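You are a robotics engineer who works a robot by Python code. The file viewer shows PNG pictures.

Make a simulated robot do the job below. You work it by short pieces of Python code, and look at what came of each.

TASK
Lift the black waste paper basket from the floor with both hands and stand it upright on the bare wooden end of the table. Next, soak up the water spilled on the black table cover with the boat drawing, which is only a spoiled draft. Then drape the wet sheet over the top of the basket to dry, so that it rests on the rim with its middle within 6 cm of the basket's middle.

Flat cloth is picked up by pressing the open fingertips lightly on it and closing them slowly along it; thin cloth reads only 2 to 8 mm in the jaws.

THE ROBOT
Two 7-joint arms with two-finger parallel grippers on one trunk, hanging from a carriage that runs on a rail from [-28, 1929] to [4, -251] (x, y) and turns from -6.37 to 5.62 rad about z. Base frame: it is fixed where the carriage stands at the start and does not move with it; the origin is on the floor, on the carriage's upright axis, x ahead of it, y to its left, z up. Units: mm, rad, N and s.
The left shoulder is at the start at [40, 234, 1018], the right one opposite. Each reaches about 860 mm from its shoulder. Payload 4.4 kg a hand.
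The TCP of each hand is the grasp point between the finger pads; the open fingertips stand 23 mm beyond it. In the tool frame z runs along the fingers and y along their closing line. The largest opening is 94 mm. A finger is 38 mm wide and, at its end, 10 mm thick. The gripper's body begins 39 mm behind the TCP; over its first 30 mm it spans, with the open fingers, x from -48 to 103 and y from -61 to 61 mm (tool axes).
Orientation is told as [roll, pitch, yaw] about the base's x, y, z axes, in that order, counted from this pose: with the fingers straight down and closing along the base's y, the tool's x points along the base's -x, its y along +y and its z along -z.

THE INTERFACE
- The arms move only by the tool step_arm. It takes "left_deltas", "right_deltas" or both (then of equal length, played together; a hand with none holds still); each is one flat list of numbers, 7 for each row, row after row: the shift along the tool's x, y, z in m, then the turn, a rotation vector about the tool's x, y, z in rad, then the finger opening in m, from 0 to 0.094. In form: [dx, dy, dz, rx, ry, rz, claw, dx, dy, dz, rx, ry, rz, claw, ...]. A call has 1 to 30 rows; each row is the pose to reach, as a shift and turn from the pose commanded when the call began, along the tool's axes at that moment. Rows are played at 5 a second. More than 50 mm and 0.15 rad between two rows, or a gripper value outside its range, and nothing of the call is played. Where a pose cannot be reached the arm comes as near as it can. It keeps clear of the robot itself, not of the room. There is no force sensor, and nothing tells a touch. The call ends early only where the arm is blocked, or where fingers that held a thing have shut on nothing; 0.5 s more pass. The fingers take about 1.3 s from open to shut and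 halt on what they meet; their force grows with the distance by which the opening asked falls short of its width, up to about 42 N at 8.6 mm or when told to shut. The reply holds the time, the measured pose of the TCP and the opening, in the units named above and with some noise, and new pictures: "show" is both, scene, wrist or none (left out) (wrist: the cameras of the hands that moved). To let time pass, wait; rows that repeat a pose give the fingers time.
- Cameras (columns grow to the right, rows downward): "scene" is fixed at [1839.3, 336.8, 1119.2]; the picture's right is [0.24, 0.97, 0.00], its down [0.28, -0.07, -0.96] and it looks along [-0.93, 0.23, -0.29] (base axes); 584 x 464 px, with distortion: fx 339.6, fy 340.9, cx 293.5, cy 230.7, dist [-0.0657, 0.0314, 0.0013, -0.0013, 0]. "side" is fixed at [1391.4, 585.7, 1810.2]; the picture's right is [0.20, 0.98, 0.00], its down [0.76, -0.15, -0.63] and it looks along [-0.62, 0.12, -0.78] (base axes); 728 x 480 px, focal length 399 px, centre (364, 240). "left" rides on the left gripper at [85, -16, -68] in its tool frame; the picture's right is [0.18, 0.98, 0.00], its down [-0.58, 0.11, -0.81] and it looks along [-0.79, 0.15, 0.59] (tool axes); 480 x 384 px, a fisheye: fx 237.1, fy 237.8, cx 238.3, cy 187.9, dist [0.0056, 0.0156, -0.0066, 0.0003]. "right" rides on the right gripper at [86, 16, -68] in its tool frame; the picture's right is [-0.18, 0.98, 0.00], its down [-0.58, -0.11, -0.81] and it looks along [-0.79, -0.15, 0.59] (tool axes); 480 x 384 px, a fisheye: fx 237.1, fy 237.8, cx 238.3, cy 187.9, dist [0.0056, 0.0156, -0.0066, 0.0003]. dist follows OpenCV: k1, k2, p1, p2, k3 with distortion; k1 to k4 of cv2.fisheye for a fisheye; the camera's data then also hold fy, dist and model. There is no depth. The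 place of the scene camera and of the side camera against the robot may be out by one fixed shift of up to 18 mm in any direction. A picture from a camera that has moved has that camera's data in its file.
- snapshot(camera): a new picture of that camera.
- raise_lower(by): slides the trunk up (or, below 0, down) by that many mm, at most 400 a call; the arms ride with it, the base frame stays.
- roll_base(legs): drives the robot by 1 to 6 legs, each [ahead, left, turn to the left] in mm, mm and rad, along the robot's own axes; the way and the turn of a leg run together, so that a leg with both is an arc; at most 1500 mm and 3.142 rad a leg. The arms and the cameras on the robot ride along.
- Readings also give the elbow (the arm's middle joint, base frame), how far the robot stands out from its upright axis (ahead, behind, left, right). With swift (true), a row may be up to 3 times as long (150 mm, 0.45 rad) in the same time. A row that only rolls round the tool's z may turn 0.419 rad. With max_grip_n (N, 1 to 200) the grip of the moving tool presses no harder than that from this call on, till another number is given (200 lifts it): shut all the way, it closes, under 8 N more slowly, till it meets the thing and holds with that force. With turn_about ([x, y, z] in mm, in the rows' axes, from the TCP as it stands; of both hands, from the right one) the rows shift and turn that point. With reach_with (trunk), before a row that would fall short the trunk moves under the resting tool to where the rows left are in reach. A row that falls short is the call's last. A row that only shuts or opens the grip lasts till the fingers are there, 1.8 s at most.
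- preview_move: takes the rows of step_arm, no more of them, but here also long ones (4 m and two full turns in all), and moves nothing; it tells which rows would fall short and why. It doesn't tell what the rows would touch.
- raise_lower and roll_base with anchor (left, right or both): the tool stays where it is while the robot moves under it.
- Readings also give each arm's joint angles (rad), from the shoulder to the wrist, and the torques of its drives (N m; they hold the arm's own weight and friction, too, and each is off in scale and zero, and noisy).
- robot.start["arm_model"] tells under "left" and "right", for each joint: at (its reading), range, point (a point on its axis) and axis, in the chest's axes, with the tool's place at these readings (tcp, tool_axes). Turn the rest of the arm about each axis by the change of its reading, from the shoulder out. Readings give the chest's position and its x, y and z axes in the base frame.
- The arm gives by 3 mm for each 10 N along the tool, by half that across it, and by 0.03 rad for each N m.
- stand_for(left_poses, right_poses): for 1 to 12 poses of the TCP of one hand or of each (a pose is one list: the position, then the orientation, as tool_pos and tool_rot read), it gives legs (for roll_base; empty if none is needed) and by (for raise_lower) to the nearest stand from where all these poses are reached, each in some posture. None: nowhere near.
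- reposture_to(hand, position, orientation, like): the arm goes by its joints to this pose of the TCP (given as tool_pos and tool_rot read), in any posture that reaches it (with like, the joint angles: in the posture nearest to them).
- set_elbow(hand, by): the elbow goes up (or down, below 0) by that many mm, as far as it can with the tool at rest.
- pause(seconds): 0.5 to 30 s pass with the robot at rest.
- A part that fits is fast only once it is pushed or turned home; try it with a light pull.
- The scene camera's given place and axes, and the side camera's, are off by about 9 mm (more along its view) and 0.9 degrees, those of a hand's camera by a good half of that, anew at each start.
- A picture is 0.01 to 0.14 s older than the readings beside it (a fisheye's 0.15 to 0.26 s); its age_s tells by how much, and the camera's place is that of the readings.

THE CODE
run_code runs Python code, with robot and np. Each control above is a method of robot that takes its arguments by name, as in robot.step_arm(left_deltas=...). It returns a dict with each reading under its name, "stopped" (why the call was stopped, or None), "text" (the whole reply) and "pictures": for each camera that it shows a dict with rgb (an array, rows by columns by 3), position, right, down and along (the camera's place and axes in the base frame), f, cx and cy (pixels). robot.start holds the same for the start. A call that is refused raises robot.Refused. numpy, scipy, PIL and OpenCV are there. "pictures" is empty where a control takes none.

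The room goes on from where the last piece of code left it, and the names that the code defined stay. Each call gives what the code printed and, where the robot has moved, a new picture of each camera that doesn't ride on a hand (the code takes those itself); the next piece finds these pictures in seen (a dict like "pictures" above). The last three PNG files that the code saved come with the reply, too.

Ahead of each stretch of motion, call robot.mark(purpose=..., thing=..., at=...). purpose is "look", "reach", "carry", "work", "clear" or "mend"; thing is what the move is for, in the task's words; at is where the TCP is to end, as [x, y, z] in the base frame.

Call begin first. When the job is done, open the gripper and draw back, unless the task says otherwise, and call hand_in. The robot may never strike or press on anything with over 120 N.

Request:
begin()

```text
The code runs in /workdir/runs/start0.
time_s: 0.0
left_tool_pos: [464.5, 402.6, 1078.7]
left_tool_rot: [0.0, 0.0, -0.001]
left_finger_gap: 93.7
left_joint angles: [1.962, 1.117, -1.449, 1.71, 1.826, -2.011, 0.66]
left_joint torques: [15.39, -5.51, 7.94, -1.19, -0.04, -0.01, -0.05]
left_elbow: [220.7, 555.8, 1093.9]
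right_tool_pos: [504.9, -23.8, 1096.8]
right_tool_rot: [-0.001, -0.001, 0.0]
right_finger_gap: 94.2
right_joint angles: [1.801, 0.244, -1.201, 1.463, 1.768, -2.011, 1.306]
right_joint torques: [25.45, 1.67, 7.61, 0.16, 0.52, 0.13, -0.09]
right_elbow: [396.4, -296.0, 1114.6]
trunk travel left (down, up): [-155.0, 615.0]
robot x, y, heading: [3.6, -1.6, 0.001]
stands out: [552.0, 94.0, 629.0, 374.0]
chest position: [-0.2, 0.2, 1018.7]
chest axes: [[1.0, 0.0, 0.0], [0.0, 1.0, 0.0], [0.0, 0.0, 1.0]]
at 0 s; pictures: scene, side
```

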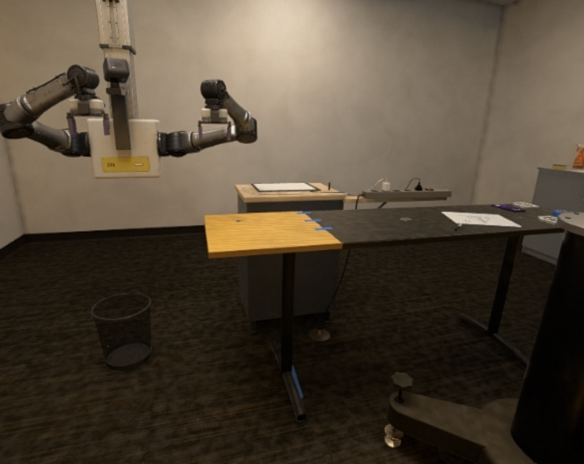

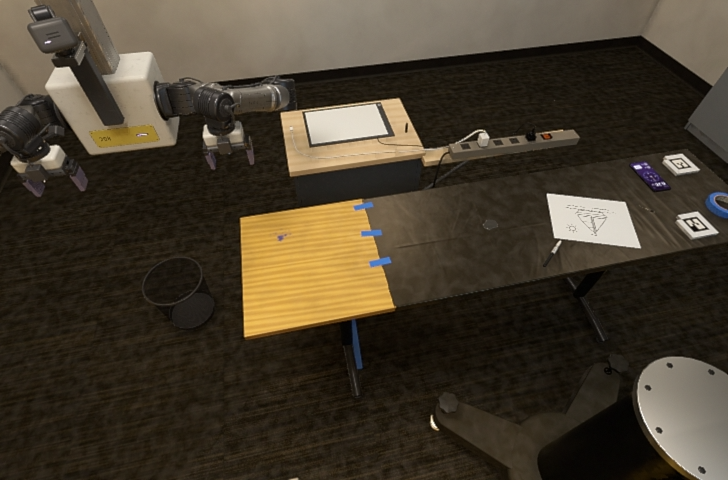

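```python
import numpy as np, cv2, json
from PIL import Image
s=robot.start
print(s.keys())
for k,v in s.items():
    if k not in('pictures','text'): print(k,v)
for k,p in s['pictures'].items():
    print(k,{a:b for a,b in p.items() if a!='rgb'})
P={}
for c in ['scene','side','left','right']:
    r=robot.snapshot(camera=c)
    P[c]=r['pictures'][c]
    print(c,{a:b for a,b in P[c].items() if a!='rgb'})
def save(p,name,sc=2,box=None,gamma=1):
    im=p['rgb'] if isinstance(p,dict) else p
    im=np.asarray(im)
    if box: im=im[box[1]:box[3],box[0]:box[2]]
    im=(255*(im/255.)**gamma).astype(np.uint8)
    im=cv2.resize(im,None,fx=sc,fy=sc,interpolation=cv2.INTER_CUBIC)
    Image.fromarray(im).save(name)
save(P['side'],'side.png',2,gamma=.7)
save(P['left'],'left.png',2,gamma=.7)
save(P['right'],'right.png',2,gamma=.7)
```

```text
dict_keys(['stopped', 'text', 'time_s', 'left_tool_pos', 'left_tool_rot', 'left_finger_gap', 'left_joint angles', 'left_joint torques', 'left_elbow', 'right_tool_pos', 'right_tool_rot', 'right_finger_gap', 'right_joint angles', 'right_joint torques', 'right_elbow', 'trunk travel left (down, up)', 'robot x, y, heading', 'stands out', 'chest position', 'chest axes', 'pictures', 'arm_model'])
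stopped None
time_s 0.0
left_tool_pos [464.5, 402.6, 1078.7]
left_tool_rot [0.0, 0.0, -0.001]
left_finger_gap 93.7
left_joint angles [1.962, 1.117, -1.449, 1.71, 1.826, -2.011, 0.66]
left_joint torques [15.39, -5.51, 7.94, -1.19, -0.04, -0.01, -0.05]
left_elbow [220.7, 555.8, 1093.9]
right_tool_pos [504.9, -23.8, 1096.8]
right_tool_rot [-0.001, -0.001, 0.0]
right_finger_gap 94.2
right_joint angles [1.801, 0.244, -1.201, 1.463, 1.768, -2.011, 1.306]
right_joint torques [25.45, 1.67, 7.61, 0.16, 0.52, 0.13, -0.09]
right_elbow [396.4, -296.0, 1114.6]
trunk travel left (down, up) [-155.0, 615.0]
robot x, y, heading [3.6, -1.6, 0.001]
stands out [552.0, 94.0, 629.0, 374.0]
chest position [-0.2, 0.2, 1018.7]
chest axes [[1.0, 0.0, 0.0], [0.0, 1.0, 0.0], [0.0, 0.0, 1.0]]
arm_model {'left': {'at': [1.96227, 1.11788, -1.44932, 1.70955, 1.82561, -2.0101, 0.65973], 'range': [[-1.15192, 2.96706], [-0.40143, 2.56563], [-2.56563, 2.56563], [0.03491, 2.51327], [-2.86234, 2.86234], [-2.00713, 2.00713], [-3.00197, 3.00197]], 'point': [[40.0, 161.4, 0.0], [40.0, 234.3, 0.0], [85.4, 335.4, 18.8], [215.8, 557.5, 76.7], [306.2, 525.7, 128.1], [464.6, 402.9, 222.2], [464.6, 402.9, 167.2]], 'axis': [[0.0, -1.0, 0.0], [-0.3816, 0.0, 0.9243], [-0.4045, -0.8991, -0.167], [0.4795, -0.053, -0.8759], [-0.7153, 0.5546, -0.4252], [-0.6128, -0.7902, 0.0001], [0.0002, 0.0, 1.0]], 'slides': [False, False, False, False, False, False, False], 'tcp': [464.5, 402.9, 60.2], 'tool_axes': [[-1.0, -0.0001, 0.0002], [-0.0001, 1.0, 0.0], [-0.0002, 0.0, -1.0]]}, 'right': {'at': [1.8017, 0.24435, -1.20079, 1.46293, 1.76732, -2.00992, 1.30481], 'range': [[-1.15192, 2.96706], [-0.40143, 2.56563], [-2.56563, 2.56563], [0.03491, 2.51327], [-2.86234, 2.86234], [-2.00713, 2.00713], [-3.00197, 3.00197]], 'point': [[40.0, -161.4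, 0.0], [40.0, -234.4, 0.0], [146.1, -261.5, 25.0], [398.0, -296.7, 95.8], [451.7, -216.3, 145.6], [504.3, -23.0, 239.7], [504.3, -23.0, 184.7]], 'axis': [[0.0, -1.0, 0.0], [0.2288, 0.0, -0.9735], [0.9446, -0.2419, 0.222], [-0.2985, -0.3508, 0.8876], [0.2378, 0.8733, 0.4252], [0.9648, -0.2629, 0.0005], [0.0005, -0.0002, -1.0]], 'slides': [False, False, False, False, False, False, False], 'tcp': [504.4, -23.0, 77.7], 'tool_axes': [[-1.0, 0.0001, -0.0005], [0.0001, 1.0, -0.0002], [0.0005, -0.0002, -1.0]]}}
scene {'position': array([1839.3,  336.8, 1119.2]), 'right': array([0.2431, 0.97  , 0.    ]), 'down': array([ 0.2799, -0.0701, -0.9575]), 'along': array([-0.9287,  0.2327, -0.2886]), 'f': 339.6, 'cx': 293.5, 'cy': 230.7, 'fy': 340.9, 'dist': array([-0.0657,  0.0314,  0.0013, -0.0013,  0.    ]), 'model': 'radial', 'age_s': 0.03}
right {'position': array([ 418.4,   -7. , 1164.5]), 'right': array([ 0.1843,  0.9829, -0.0018]), 'down': array([ 0.5808, -0.1074,  0.8069]), 'along': array([ 0.7929, -0.1497, -0.5907]), 'f': 237.1, 'cx': 238.3, 'cy': 187.9, 'fy': 237.8, 'dist': array([ 0.0056,  0.0156, -0.0066,  0.0003]), 'model': 'fisheye', 'age_s': 0.236}
left {'position': array([ 379.1,  386.3, 1147.3]), 'right': array([-0.1852,  0.9827,  0.0011]), 'down': array([0.5817, 0.1087, 0.8061]), 'along': array([ 0.792 ,  0.1499, -0.5918]), 'f': 237.1, 'cx': 238.3, 'cy': 187.9, 'fy': 237.8, 'dist': array([ 0.0056,  0.0156, -0.0066,  0.0003]), 'model': 'fisheye', 'age_s': 0.201}
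side {'position': array([1391.4,  585.7, 1810.2]), 'right': array([0.1975, 0.9803, 0.    ]), 'down': array([ 0.7612, -0.1534, -0.6301]), 'along': array([-0.6177,  0.1245, -0.7765]), 'f': 398.9, 'cx': 364.0, 'cy': 240.0, 'age_s': 0.018}
scene {'position': array([1839.3,  336.8, 1119.2]), 'right': array([0.2431, 0.97  , 0.    ]), 'down': array([ 0.2799, -0.0701, -0.9575]), 'along': array([-0.9287,  0.2327, -0.2886]), 'f': 339.6, 'cx': 293.5, 'cy': 230.7, 'fy': 340.9, 'dist': array([-0.0657,  0.0314,  0.0013, -0.0013,  0.    ]), 'model': 'radial', 'age_s': 0.03}
side {'position': array([1391.4,  585.7, 1810.2]), 'right': array([0.1975, 0.9803, 0.    ]), 'down': array([ 0.7612, -0.1534, -0.6301]), 'along': array([-0.6177,  0.1245, -0.7765]), 'f': 398.9, 'cx': 364.0, 'cy': 240.0, 'age_s': 0.018}
left {'position': array([ 379.1,  386.3, 1147.3]), 'right': array([-0.1852,  0.9827,  0.0011]), 'down': array([0.5817, 0.1087, 0.8061]), 'along': array([ 0.792 ,  0.1499, -0.5918]), 'f': 237.1, 'cx': 238.3, 'cy': 187.9, 'fy': 237.8, 'dist': array([ 0.0056,  0.0156, -0.0066,  0.0003]), 'model': 'fisheye', 'age_s': 0.201}
right {'position': array([ 418.4,   -7. , 1164.5]), 'right': array([ 0.1843,  0.9829, -0.0018]), 'down': array([ 0.5808, -0.1074,  0.8069]), 'along': array([ 0.7929, -0.1497, -0.5907]), 'f': 237.1, 'cx': 238.3, 'cy': 187.9, 'fy': 237.8, 'dist': array([ 0.0056,  0.0156, -0.0066,  0.0003]), 'model': 'fisheye', 'age_s': 0.236}
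at 0 s; pictures: side.png, left.png, right.png
```

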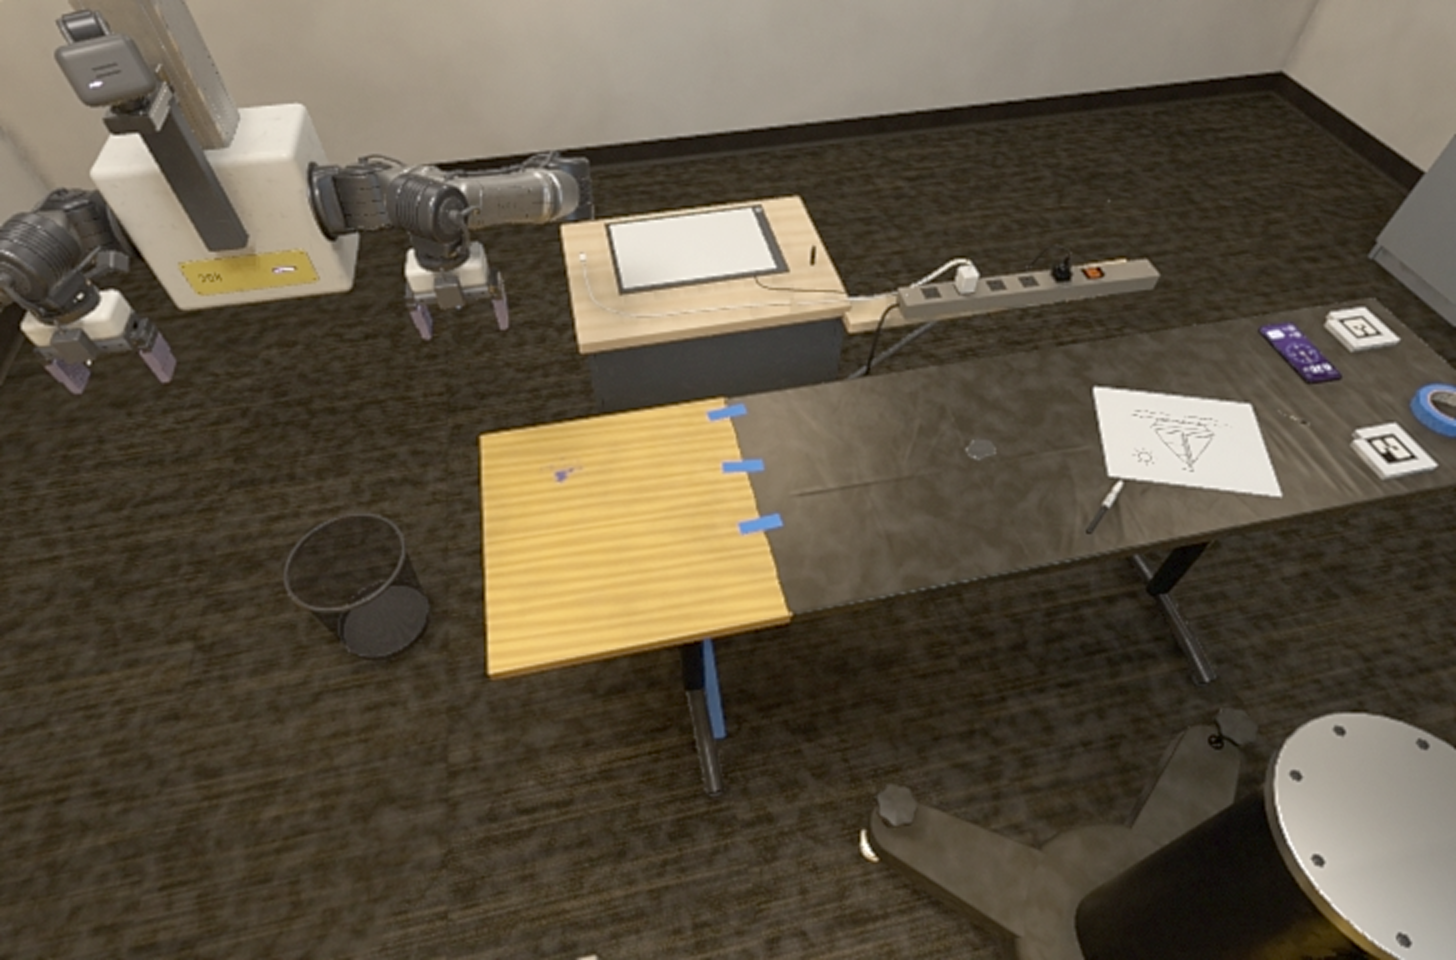

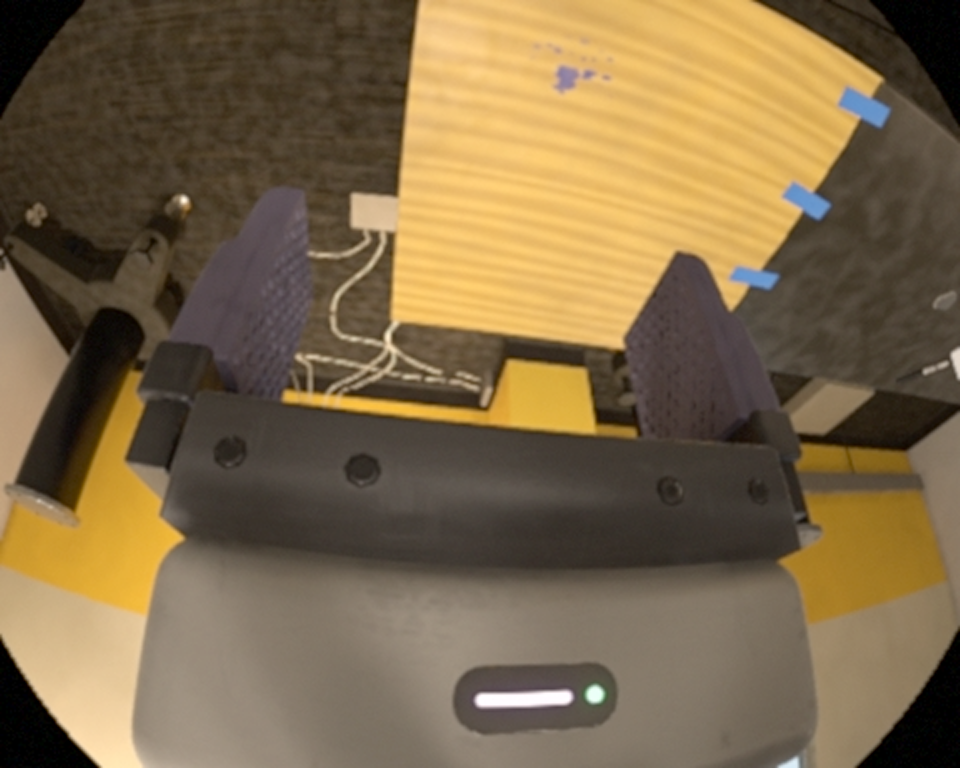

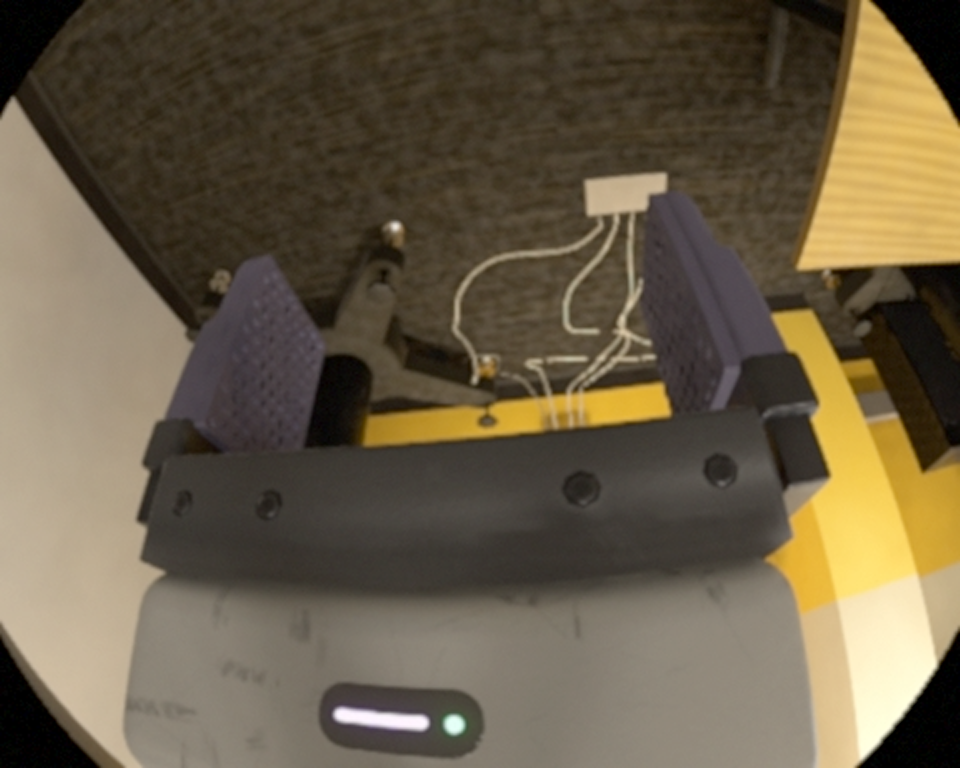

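```python
def Rcam(p): return np.array([p['right'],p['down'],p['along']],float)
def Kmat(p): return np.array([[p['f'],0,p['cx']],[0,p.get('fy',p['f']),p['cy']],[0,0,1.]])
def ray(p,uv):
    uv=np.array(uv,float).reshape(-1,1,2); K=Kmat(p)
    m=p.get('model')
    if m=='fisheye':
        x=(uv[:,0,0]-K[0,2])/K[0,0]; y=(uv[:,0,1]-K[1,2])/K[1,1]
        rd=np.hypot(x,y); th=rd.copy(); k=p['dist']
        for _ in range(30):
            th=rd/(1+k[0]*th**2+k[1]*th**4+k[2]*th**6+k[3]*th**8)
        d=np.c_[np.sin(th)*x/np.maximum(rd,1e-9),np.sin(th)*y/np.maximum(rd,1e-9),np.cos(th)]
    else:
        n=cv2.undistortPoints(uv,K,np.array(p.get('dist',np.zeros(5)),float)).reshape(-1,2)
        d=np.c_[n,np.ones(len(n))]
    d=d@Rcam(p); d/=np.linalg.norm(d,axis=1,keepdims=True)
    return d if len(d)>1 else d[0]
def proj(p,X):
    X=np.array(X,float).reshape(-1,3); c=(X-p['position'])@Rcam(p).T; K=Kmat(p)
    if p.get('model')=='fisheye':
        r=np.hypot(c[:,0],c[:,1]); th=np.arctan2(r,c[:,2]); k=p['dist']
        td=th*(1+k[0]*th**2+k[1]*th**4+k[2]*th**6+k[3]*th**8)
        o=np.c_[K[0,0]*td*c[:,0]/np.maximum(r,1e-9)+K[0,2],K[1,1]*td*c[:,1]/np.maximum(r,1e-9)+K[1,2]]
    else:
        o=cv2.projectPoints(c,np.zeros(3),np.zeros(3),K,np.array(p.get('dist',np.zeros(5)),float))[0].reshape(-1,2)
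    return o if len(o)>1 else o[0]
def onz(p,uv,z):
    d=np.atleast_2d(ray(p,uv)); o=p['position']+d*((z-p['position'][2])/d[:,2])[:,None]
    return o if len(o)>1 else o[0]
def tri(*obs):
    A=np.zeros((3,3));b=np.zeros(3)
    for p,uv in obs:
        d=ray(p,uv);M=np.eye(3)-np.outer(d,d);A+=M;b+=M@p['position']
    X=np.linalg.solve(A,b)
    return X,[np.round(proj(p,X)-uv,1) for p,uv in obs]
def avg(cam,n=8):
    ps=[robot.snapshot(camera=cam)['pictures'][cam] for _ in range(n)]
    q=dict(ps[-1]); q['rgb']=np.mean([p['rgb'].astype(float) for p in ps],0)
    for k in('position','right','down','along'): q[k]=np.mean([p[k] for p in ps],0)
    return q
np.set_printoptions(precision=1,suppress=True,linewidth=160)
A0={c:avg(c) for c in['scene','side','left','right']}
def zoom(p,name,box,sc,gamma=.6,pts=None,grid=10):
    im=np.asarray(p['rgb'],float)[box[1]:box[3],box[0]:box[2]]
    im=(255*(np.clip(im,0,255)/255.)**gamma).astype(np.uint8)
    im=np.ascontiguousarray(cv2.resize(im,None,fx=sc,fy=sc,interpolation=cv2.INTER_CUBIC))
    f=lambda u,v:(int(round((u-box[0]+.5)*sc-.5)),int(round((v-box[1]+.5)*sc-.5)))
    if grid:
        for u in range((box[0]//grid+1)*grid,box[2],grid):
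            x=f(u,0)[0]; cv2.line(im,(x,0),(x,8),(0,255,0),1); cv2.putText(im,str(u),(x-12,20),0,.35,(0,255,0),1)
        for v in range((box[1]//grid+1)*grid,box[3],grid):
            y=f(0,v)[1]; cv2.line(im,(0,y),(8,y),(0,255,0),1); cv2.putText(im,str(v),(10,y+4),0,.35,(0,255,0),1)
    if pts is not None:
        for u,v in np.atleast_2d(pts): cv2.circle(im,f(u,v),2,(255,0,0),-1)
    Image.fromarray(im).save(name)
zoom(A0['side'],'a.png',(130,245,230,340),9)
zoom(A0['scene'],'b.png',(75,280,175,380),9)
zoom(A0['scene'],'c.png',(190,170,584,280),4,grid=20)
print(np.abs(A0['side']['rgb']-P['side']['rgb']).mean())
```

```text
0.6478642017704518
at 0 s; pictures: a.png, b.png, c.png
```

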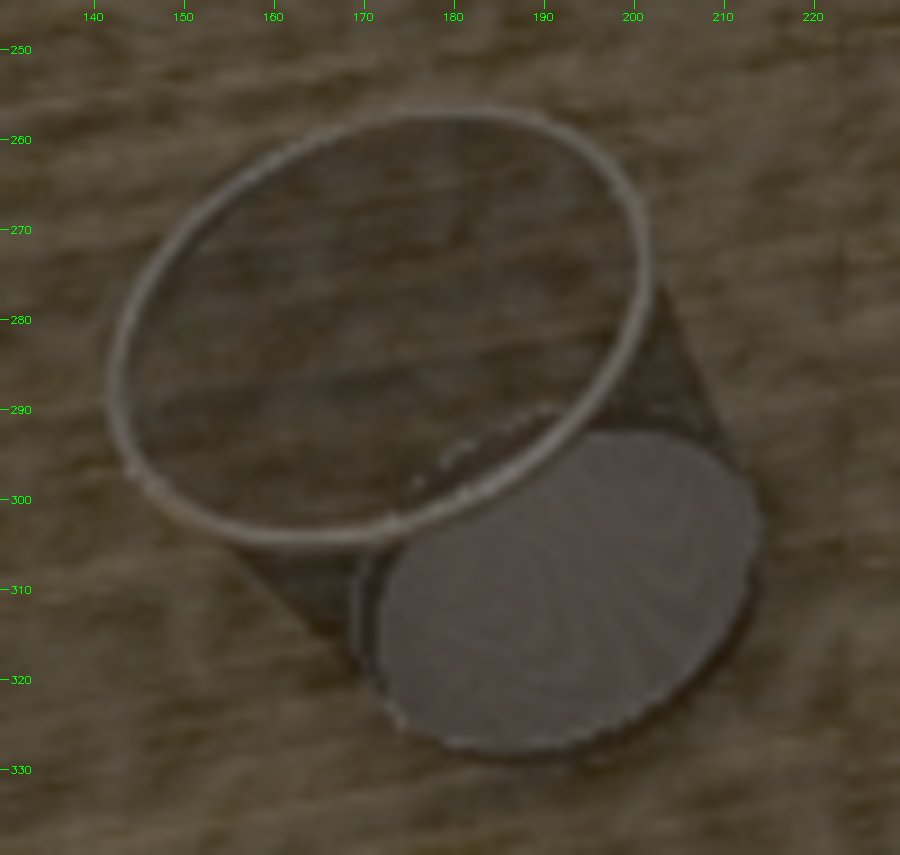

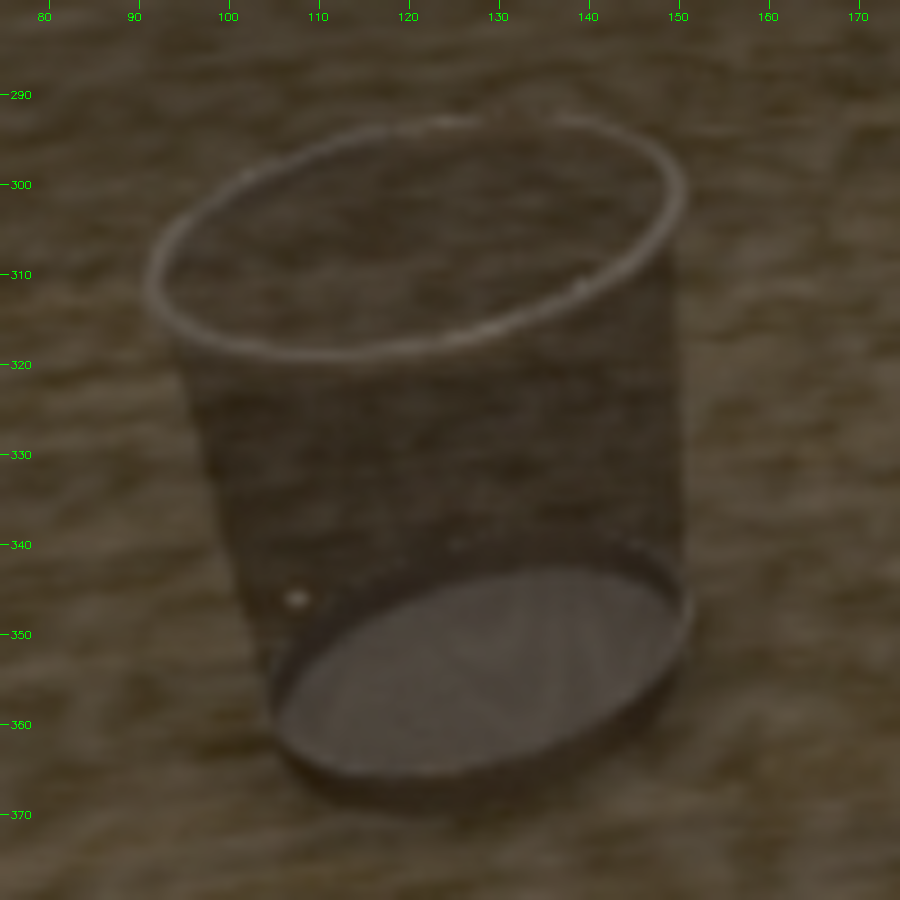

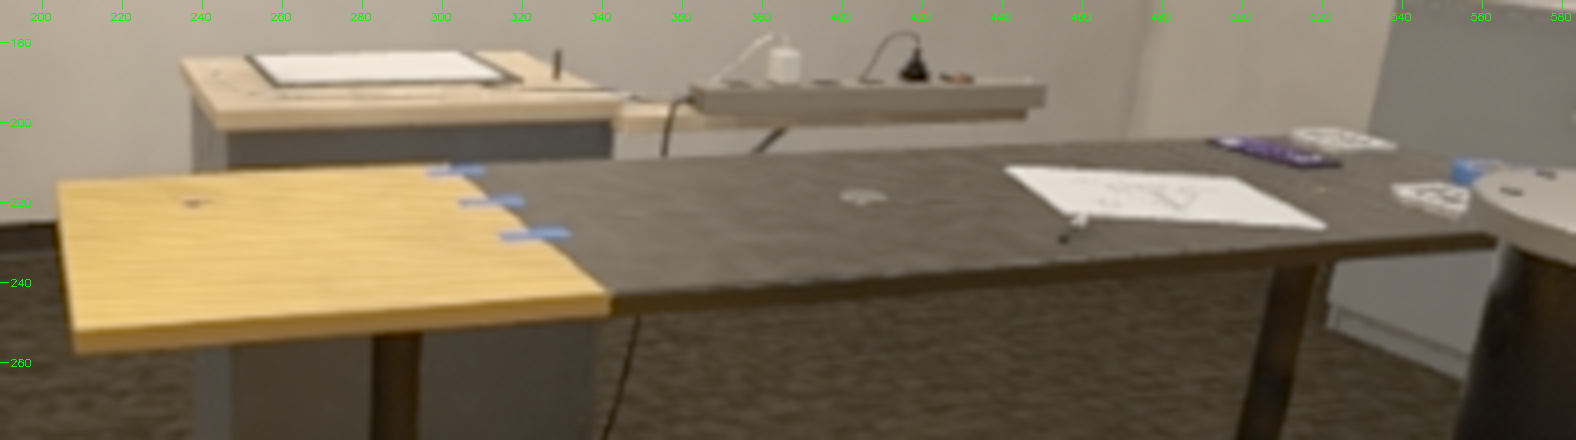

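```python
zoom(A0['side'],'a.png',(230,185,410,345),7,gamma=.8)
zoom(A0['side'],'b.png',(465,140,728,290),6,gamma=.8)
zoom(A0['left'],'c.png',(160,0,480,220),4,gamma=.8,grid=20)
```

```text
at 0 s; pictures: a.png, b.png, c.png
```

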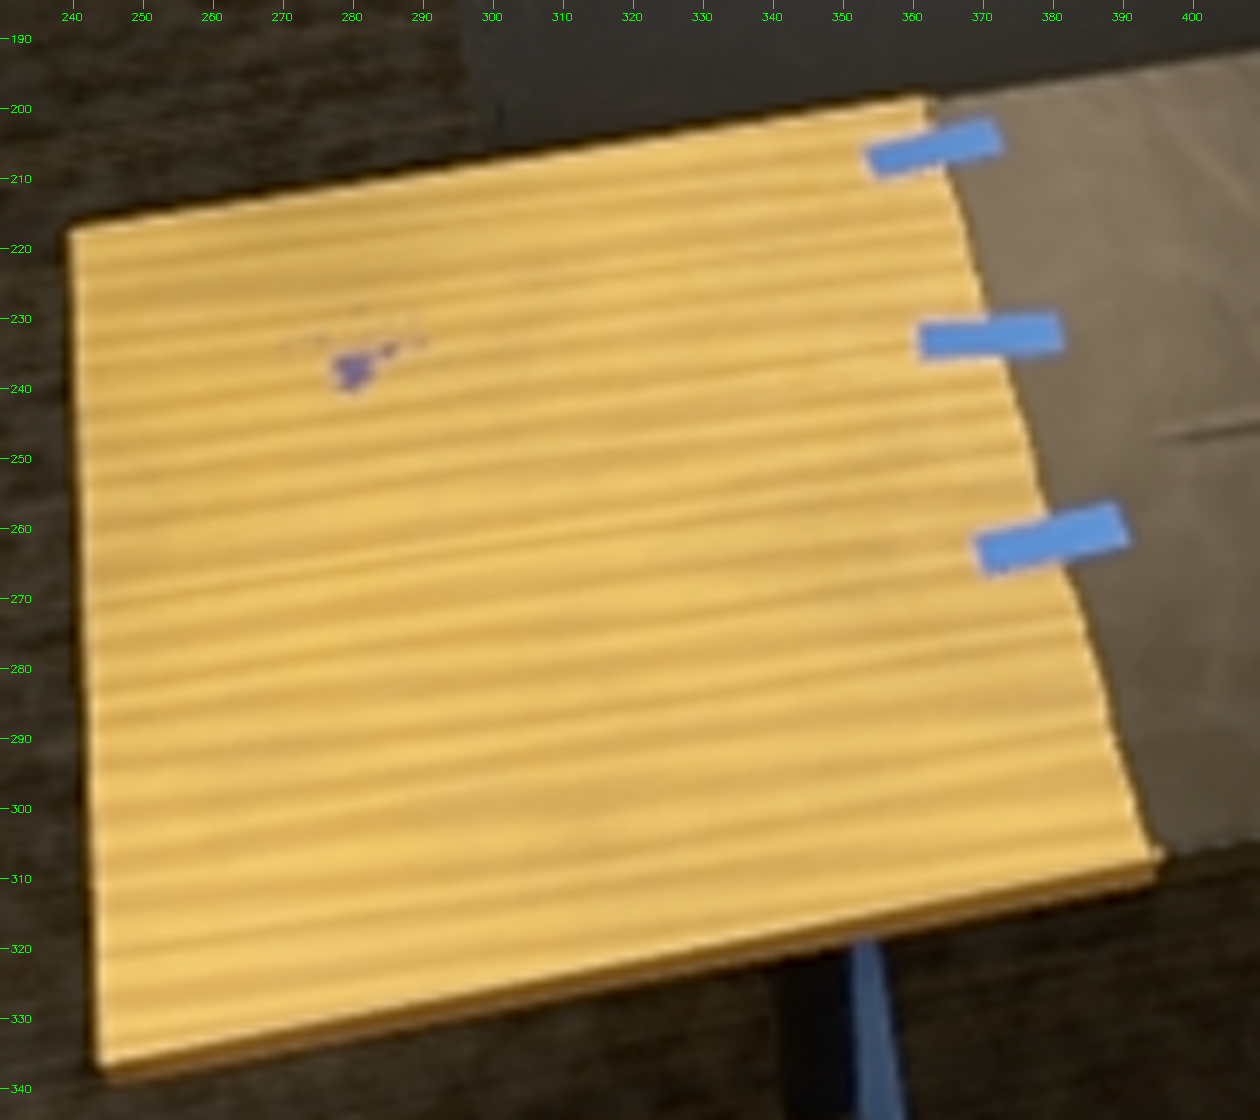

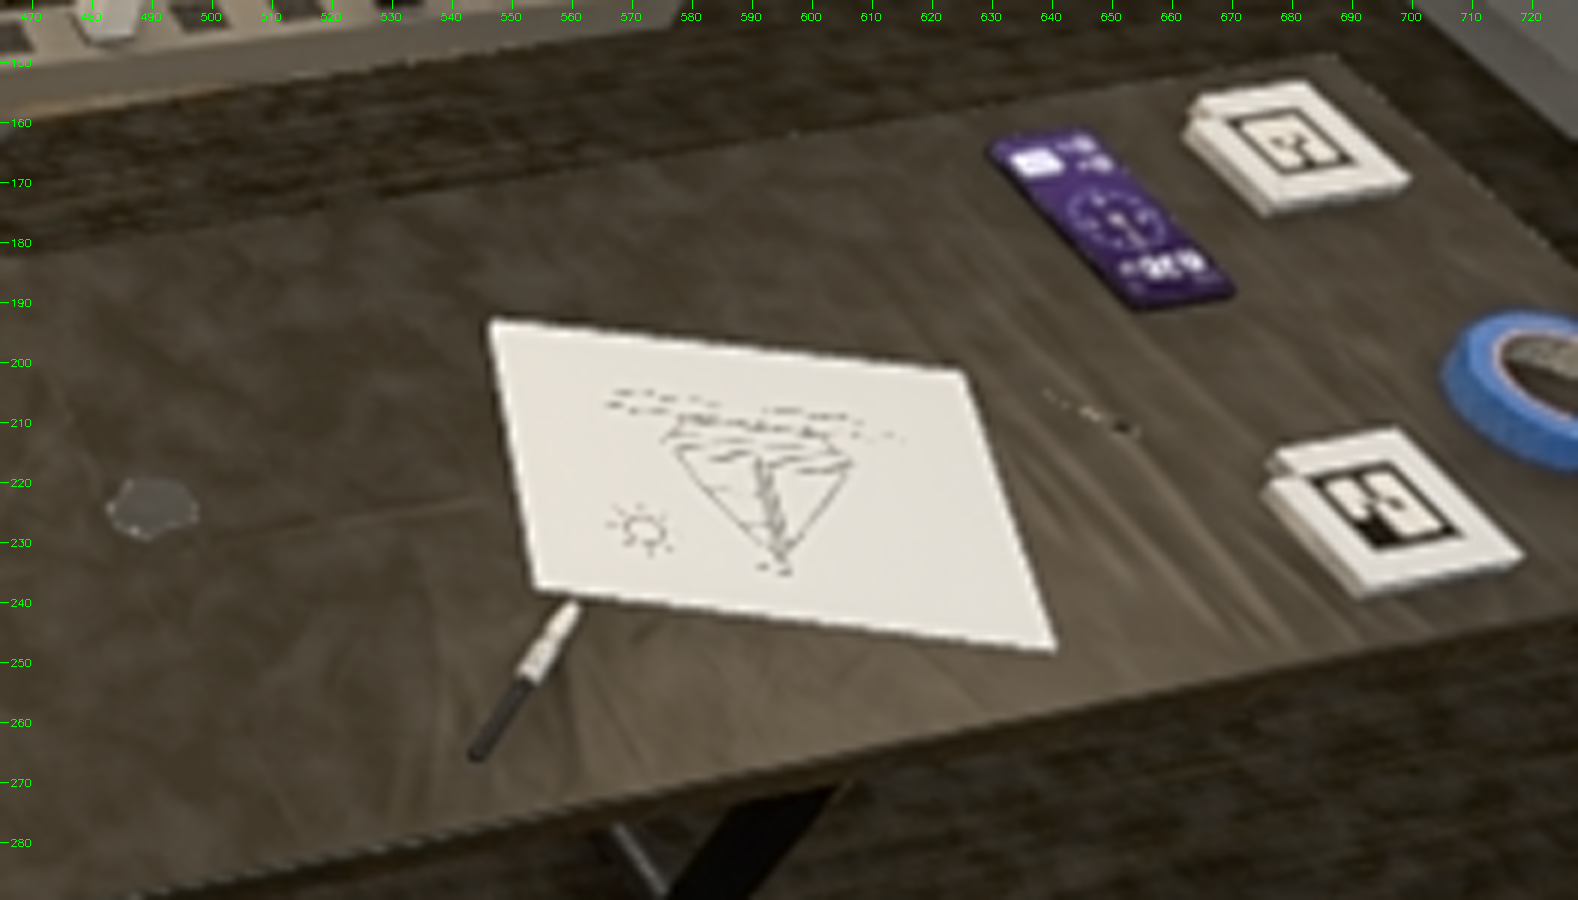

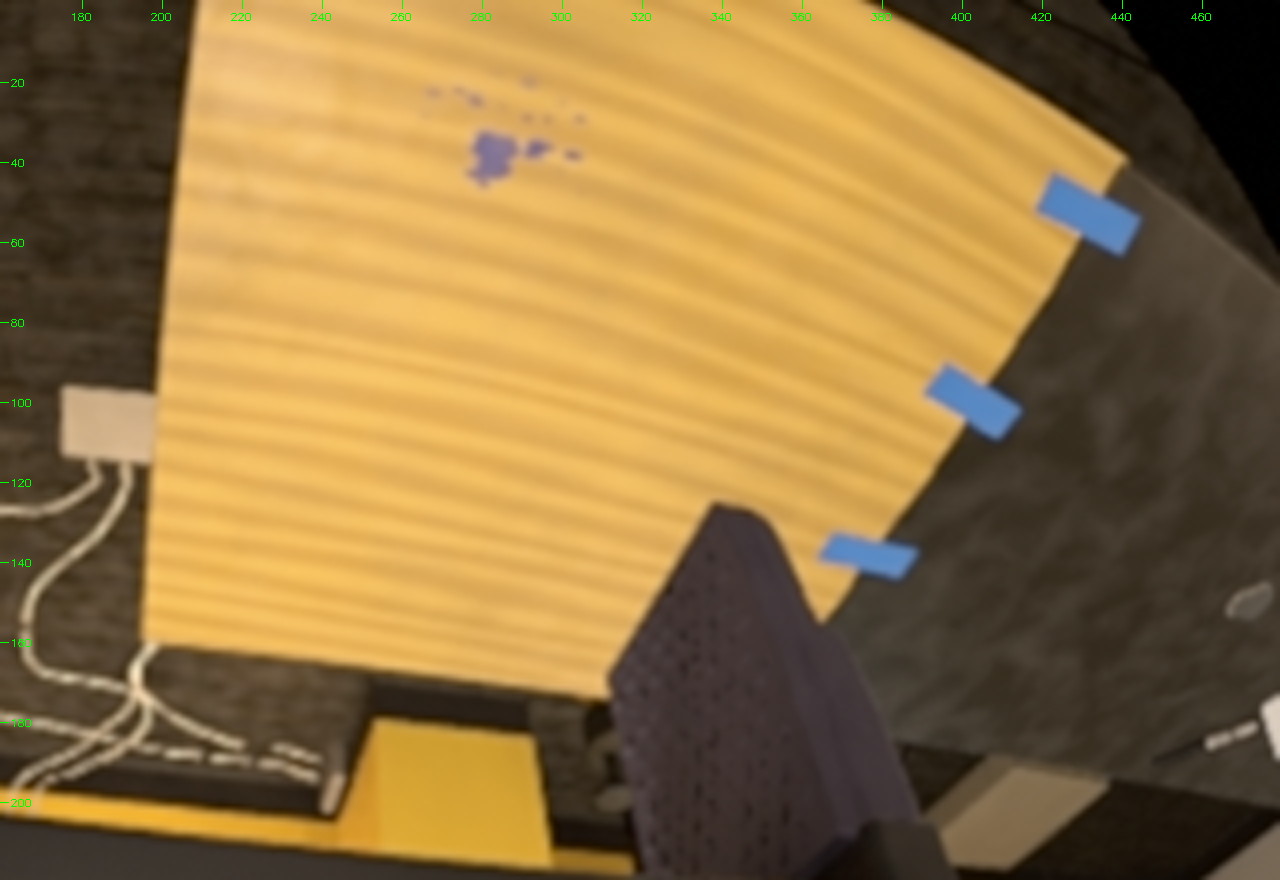

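```python
from scipy.spatial.transform import Rotation as Rot
R0=np.diag([-1.,1,-1])
def Rt(rpy): return Rot.from_euler('xyz',rpy).as_matrix()@R0
def rpy_of(R): return Rot.from_matrix(R@R0.T).as_euler('xyz')
tips=[]
for h in['left','right']:
    p=np.array(s[h+'_tool_pos']);R=Rt(s[h+'_tool_rot'])
    for sy in(-1,1): tips.append(p+R@np.array([0,sy*52,23]))
tips=np.array(tips);print(tips)
print(proj(A0['side'],tips),proj(A0['scene'],tips))
zoom(A0['side'],'a.png',(10,120,270,210),6,gamma=.7,pts=proj(A0['side'],tips))
zoom(A0['scene'],'b.png',(50,80,250,160),8,gamma=.7,pts=proj(A0['scene'],tips))
zoom(A0['right'],'c.png',(260,0,480,160),5,gamma=.7)
```

```text
[[ 464.4  350.6 1055.7]
 [ 464.6  454.6 1055.7]
 [ 504.9  -75.8 1073.9]
 [ 504.9   28.2 1073.7]]
[[217.9 171.4]
 [255.2 166.7]
 [ 47.2 197.9]
 [ 89.9 192.4]] [[210.2 146.1]
 [237.3 145.6]
 [ 85.3 144.1]
 [117.2 143.4]]
at 0 s; pictures: a.png, b.png, c.png
```

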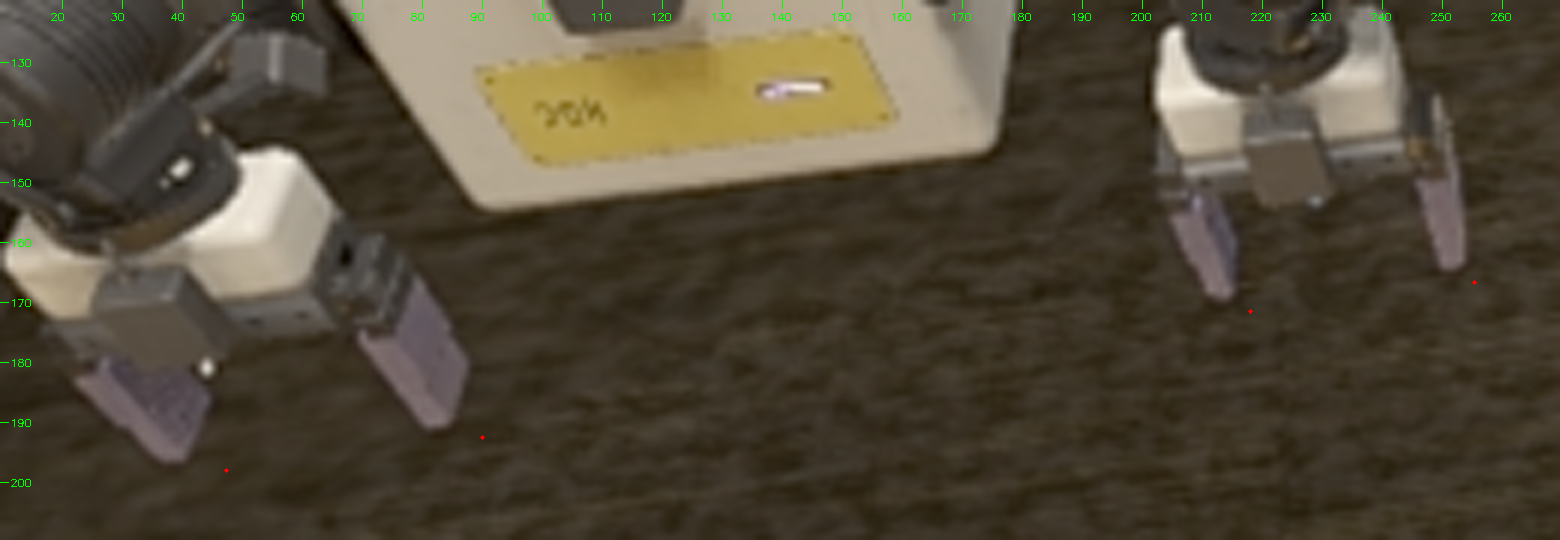

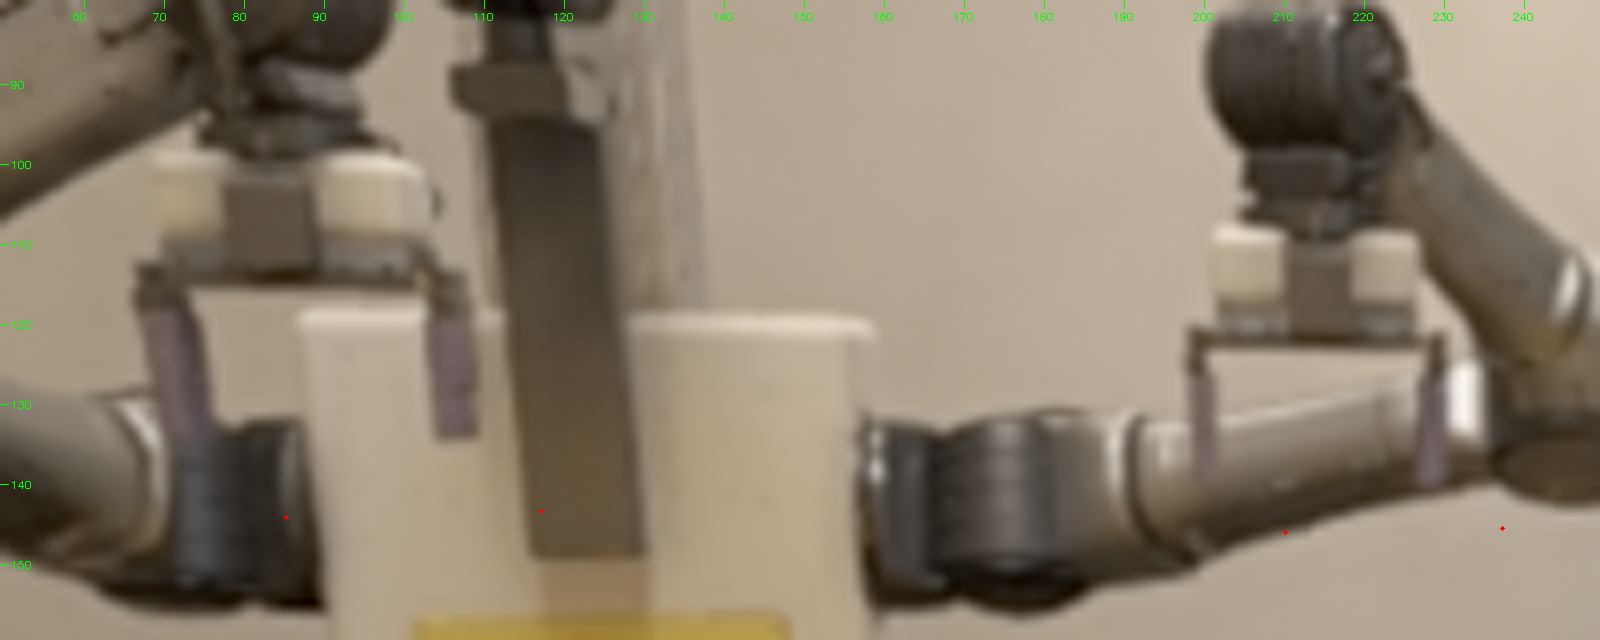

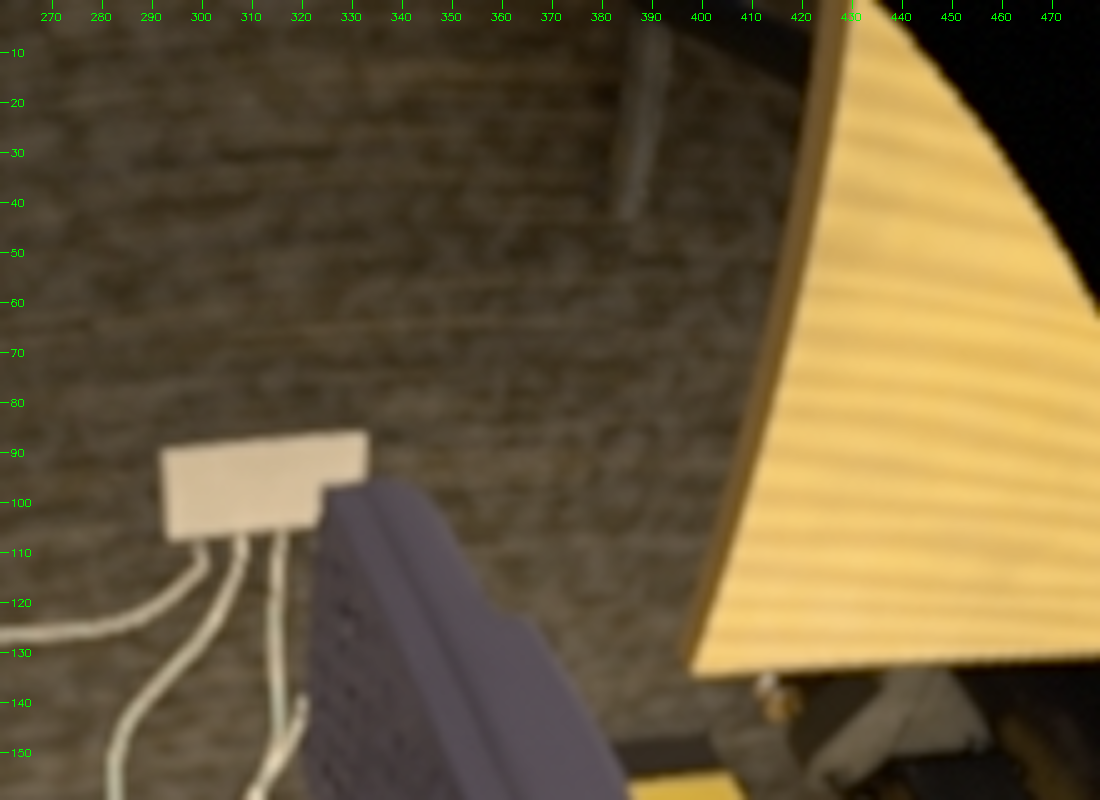

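```python
from scipy.optimize import least_squares
CAL={c:np.zeros(6) for c in['scene','side','left','right']}
def cor(p,cam,cal=None):
    v=(cal or CAL)[cam]; q=dict(p); R=Rcam(p)
    U,_,Vt=np.linalg.svd(R);R=U@Vt
    q['position']=p['position']+v[:3]@R
    R2=Rot.from_rotvec(v[3:]).as_matrix().T@R
    q['right'],q['down'],q['along']=R2
    return q
OBS=[] # cam,pic,name or xyz,uv,sigma
def add(cam,pic,d,sg=.7):
    pic={k:v for k,v in pic.items() if k!='rgb'}
    for n,uv in (d.items() if isinstance(d,dict) else d): OBS.append((cam,pic,n,np.array(uv,float),sg))
add('side',A0['side'],dict(T_c0=(239.3,217.2),T_c1=(243.4,337),T_e0=(362,198.3),T_e1=(394.7,307),T_t1=(362.8,205.6),T_t2=(371,232.5),T_t3=(379.8,261.5),T_st=(279.9,237.4),T_pud=(490,224.2),T_p0=(546.2,192.6),T_p1=(625.2,201.6),T_p2=(641,248),T_p3=(553.8,237.5)))
add('scene',A0['scene'],dict(T_c0=(203.8,215),T_c1=(207.8,251.8),T_e0=(301,210.2),T_e1=(341.7,242.3),T_t1=(303.5,212),T_t2=(312.5,219.8),T_t3=(323.2,228),T_st=(237.6,220.2),T_pud=(405.3,218.7),T_p0=(440.3,211.2),T_p1=(498.5,214),T_p2=(521.5,226.2),T_p3=(453,222.7)))
add('left',A0['left'],dict(T_c1=(195.3,160),T_e0=(441.5,39.5),T_t1=(431.7,53),T_t2=(402.8,99.8),T_t3=(376.8,138.3),T_st=(282.7,38.5),T_pud=(471.8,149.8),F_b0=(175,95.7),F_b1=(175,113.5)))
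add('right',A0['right'],dict(T_c1=(397.7,134.5),F_b0=(291.8,89.3),F_b1=(293.2,107.7)))
def tp(r,h,v): return np.array(r[h+'_tool_pos'])+Rt(r[h+'_tool_rot'])@np.array(v,float)
add('side',A0['side'],[(tp(s,'left',[-18,-52,23]),(212.8,169.5)),(tp(s,'left',[-18,52,23]),(251.4,164.5)),(tp(s,'right',[-18,-52,23]),(38.5,196.6)),(tp(s,'right',[-18,52,23]),(82.5,191.2))],1)
add('scene',A0['scene'],[(tp(s,'left',[0,-52,23]),(200.2,139.7)),(tp(s,'left',[0,52,23]),(228.4,140.2)),(tp(s,'right',[0,-52,23]),(74.2,134.2)),(tp(s,'right',[0,52,23]),(106.7,134.3))],1)
for h in['left','right']:
    print(h,proj(A0[h],[tp(s,h,[a,b,23]) for b in(-47,47) for a in(19,-19)]))
def BA(verbose=True):
    global CAL,PTS,ZT
    names=sorted({o[2] for o in OBS if isinstance(o[2],str)})
    cams=list(CAL)
    X0=[]
    for n in names:
        ob=[(cor(o[1],o[0]),o[3]) for o in OBS if isinstance(o[2],str) and o[2]==n]
        X0.append(tri(*ob)[0] if len(ob)>1 else onz(ob[0][0],ob[0][1],750))
    x0=np.r_[np.concatenate([CAL[c] for c in cams]),np.ravel(X0),750]
    def un(x): return {c:x[6*i:6*i+6] for i,c in enumerate(cams)},{n:x[24+3*i:27+3*i] for i,n in enumerate(names)},x[-1]
    def f(x):
        cal,pts,zt=un(x);r=[];cache={}
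        for cam,pic,n,uv,sg in OBS:
            if id(pic) not in cache: cache[id(pic)]=cor(pic,cam,cal)
            r.append((proj(cache[id(pic)],pts[n] if isinstance(n,str) else n)-uv)/sg)
        for c in cams:
            fx=c in('scene','side')
            r.append(cal[c][:3]/(12 if fx else 3));r.append(cal[c][3:]/(.012 if fx else .007))
        r.append([(pts[n][2]-zt)/.5 for n in names if n.startswith('T_')])
        return np.concatenate(r)
    o=least_squares(f,x0,x_scale='jac',loss='soft_l1',f_scale=2)
    CAL,PTS,ZT=un(o.x);C=np.linalg.inv(o.jac.T@o.jac);sd=np.sqrt(np.diag(C))
    if verbose:
        for c in cams: print(c,CAL[c][:3],np.degrees(CAL[c][3:]).round(2).tolist())
        for i,n in enumerate(names): print(n,PTS[n],sd[24+3*i:27+3*i])
        for i,ob in enumerate(OBS):
            e=o.fun[2*i:2*i+2]*ob[4]
            if np.abs(e).max()>1.2: print('res',ob[0],ob[2],e)
    print('ZT',ZT,sd[-1],'cost',o.cost)
BA()
```

```text
left [[148.1 105.9]
 [153.5 159.7]
 [332.8 134. ]
 [305.6 178.1]]
right [[143.4 136.4]
 [170.5 180. ]
 [327.8 108.8]
 [322.3 162. ]]
scene [13.1 10.4 -7.3] [-0.32, 1.29, -1.16]
side [5.3 4.7 8.2] [-0.58, 0.16, 0.06]
left [-1.9  0.8 -2.3] [-0.23, -0.25, -0.13]
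right [ 0.6  0.9 -0.3] [-0.07, 0.12, 0.15]
F_b0 [1112.9  162.    26.8] [16.4  5.2 24.6]
F_b1 [1234.6  164.2   32. ] [19.6  5.5 25.7]
T_c0 [371.7 347.1 735.3] [5.  2.6 2.8]
T_c1 [839.  354.1 735.3] [3.  2.3 2.7]
T_e0 [365.6 794.1 735.4] [4.1 3.7 2.8]
T_e1 [832.4 801.3 735.3] [3.9 3.7 2.8]
T_p0 [ 475.  1481.4  735.3] [7.1 8.8 2.8]
T_p1 [ 576.6 1746.3  735.3] [ 7.7 11.5  2.8]
T_p2 [ 780.3 1668.3  735.3] [ 6.9 10.5  2.8]
T_p3 [ 678.7 1400.   735.3] [6.2 8.1 2.8]
T_pud [ 580.2 1212.5  735.3] [5.1 6.2 2.8]
T_st [494.1 482.2 735.4] [3.  2.1 2.7]
T_t1 [403.6 790.3 735.4] [4.  3.6 2.8]
T_t2 [534.4 792.2 735.3] [3.7 3.5 2.7]
T_t3 [660.2 795.  735.4] [3.7 3.5 2.8]
res scene T_p3 [ 1.8 -0.1]
ZT 735.3305711292766 2.7163816077076874 cost 12.381489593771317
at 0 s; pictures: none, as the robot has not moved
```

```python
for h,obs in dict(left=[(-47,(152,95)),(-47,(156,147)),(47,(338,125)),(47,(311.5,168.5))],right=[(-47,(134.5,128)),(-47,(162,172)),(47,(324.5,97.5)),(47,(321,148))]).items():
    R=Rt(s[h+'_tool_rot']);p0=np.array(s[h+'_tool_pos'])
    for y,uv in obs:
        d=R.T@ray(A0[h],uv);o=R.T@(A0[h]['position']-p0)
        print(h,o+d*(y-o[1])/d[1])
z2=lambda pts,box,sc:(np.array(pts,float)+.5)/sc-.5+np.array(box[:2])
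rs=z2([(113,385),(135,302),(190,222),(270,162),(360,123),(460,110),(550,125),(615,175),(645,255),(625,345),(560,435),(480,490),(390,527),(300,538),(220,527),(150,487)],(130,245),9)
rc=z2([(152,285),(180,222),(250,176),(350,137),(450,121),(580,121),(650,147),(678,190),(650,240),(582,287),(490,329),(400,350),(320,355),(240,346),(180,323)],(75,280),9)
bs=z2([(376,630),(395,565),(620,429),(700,445),(750,490),(758,550),(730,625),(660,700),(580,740),(510,750),(440,738),(390,695)],(130,245),9)
bc=z2([(279,725),(310,668),(380,617),(470,582),(560,568),(640,581),(682,620),(650,682),(570,735),(480,765),(390,775),(315,762)],(75,280),9)
def fitcirc(obs,x0):
    def f(x):
        return np.concatenate([np.linalg.norm(onz(p,uv,x[2])[:,:2]-x[:2],axis=1)-x[3] for p,uv in obs])
    o=least_squares(f,x0);return o.x,np.abs(o.fun).max()
S=cor(A0['side'],'side');C=cor(A0['scene'],'scene')
print(fitcirc([(S,rs),(C,rc)],[250,0,280,130]))
print(fitcirc([(S,bs),(C,bc)],[250,0,10,100]))
# cabinet etc
for n,a,b in [('cab0',(280,112.5),(234.5,184.5)),('cab1',(289,172),(243.5,197.5)),('cab2',(424.5,151.5),(345,194)),('cab3',(399.5,98),(320,182)),('strip0',(449,145),(362.5,190.8)),('strip1',(579,137),(451,190.5)),('plug',(531,128),(418,178)),('pen',(406.5,124),(328.8,182))]:
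    print(n,tri((S,a),(C,b)))
print('pen',onz(S,[(560.5,240),(543.5,266)],ZT+5))
print('table',onz(S,[(686,149),(727,242)],ZT))
print('phone',onz(S,[(630,165),(654,191),(670,188)],ZT))
print('stand',onz(S,[(636,385),(680,357)],950))
```

```text
left [ 20.6 -47.   30.2]
left [-16.  -47.   30.6]
left [25.3 47.  23.1]
left [-9.7 47.  23.2]
right [ 27.5 -47.   20.1]
right [ -7.3 -47.   20. ]
right [21.3 47.  29.4]
right [-13.   47.   28.6]
(array([257.3, -60.9, 278.7, 127.6]), np.float64(3.4545489081351235))
(array([256.6, -60.8,  -0.6,  99.2]), np.float64(11.154292951134906))
cab0 (array([-191.4,  536.4,  769.8]), [array([-0., -0.]), array([0., 0.])])
cab1 (array([208.6, 542. , 771.7]), [array([-0.1, -0. ]), array([0.1, 0. ])])
cab2 (array([ 197.3, 1083.5,  773.8]), [array([0.1, 0. ]), array([-0.1, -0. ])])
cab3 (array([-188.5, 1079.1,  776.4]), [array([-0.4, -0.1]), array([0.3, 0. ])])
strip0 (array([ 196. , 1184.8,  789. ]), [array([0.3, 0.1]), array([-0.2, -0. ])])
strip1 (array([ 255.5, 1716.6,  792.7]), [array([-0.1, -0. ]), array([ 0.1, -0. ])])
plug (array([ 249.4, 1486.5,  864.2]), [array([0.6, 0.1]), array([-0.4,  0. ])])
pen (array([  64.6, 1040.2,  817.3]), [array([-0.2, -0. ]), array([0.2, 0. ])])
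pen [[ 698.2 1416.   740.3]
 [ 785.9 1308.4  740.3]]
table [[ 353.2 2177.   735.3]
 [ 815.7 1971.6  735.3]]
phone [[ 396.8 1886.5  735.3]
 [ 547.6 1885.9  735.3]
 [ 545.3 1956.3  735.3]]
stand [[1227.1 1213.4  950. ]
 [1191.6 1346.8  950. ]]
at 0 s; pictures: none, as the robot has not moved
```

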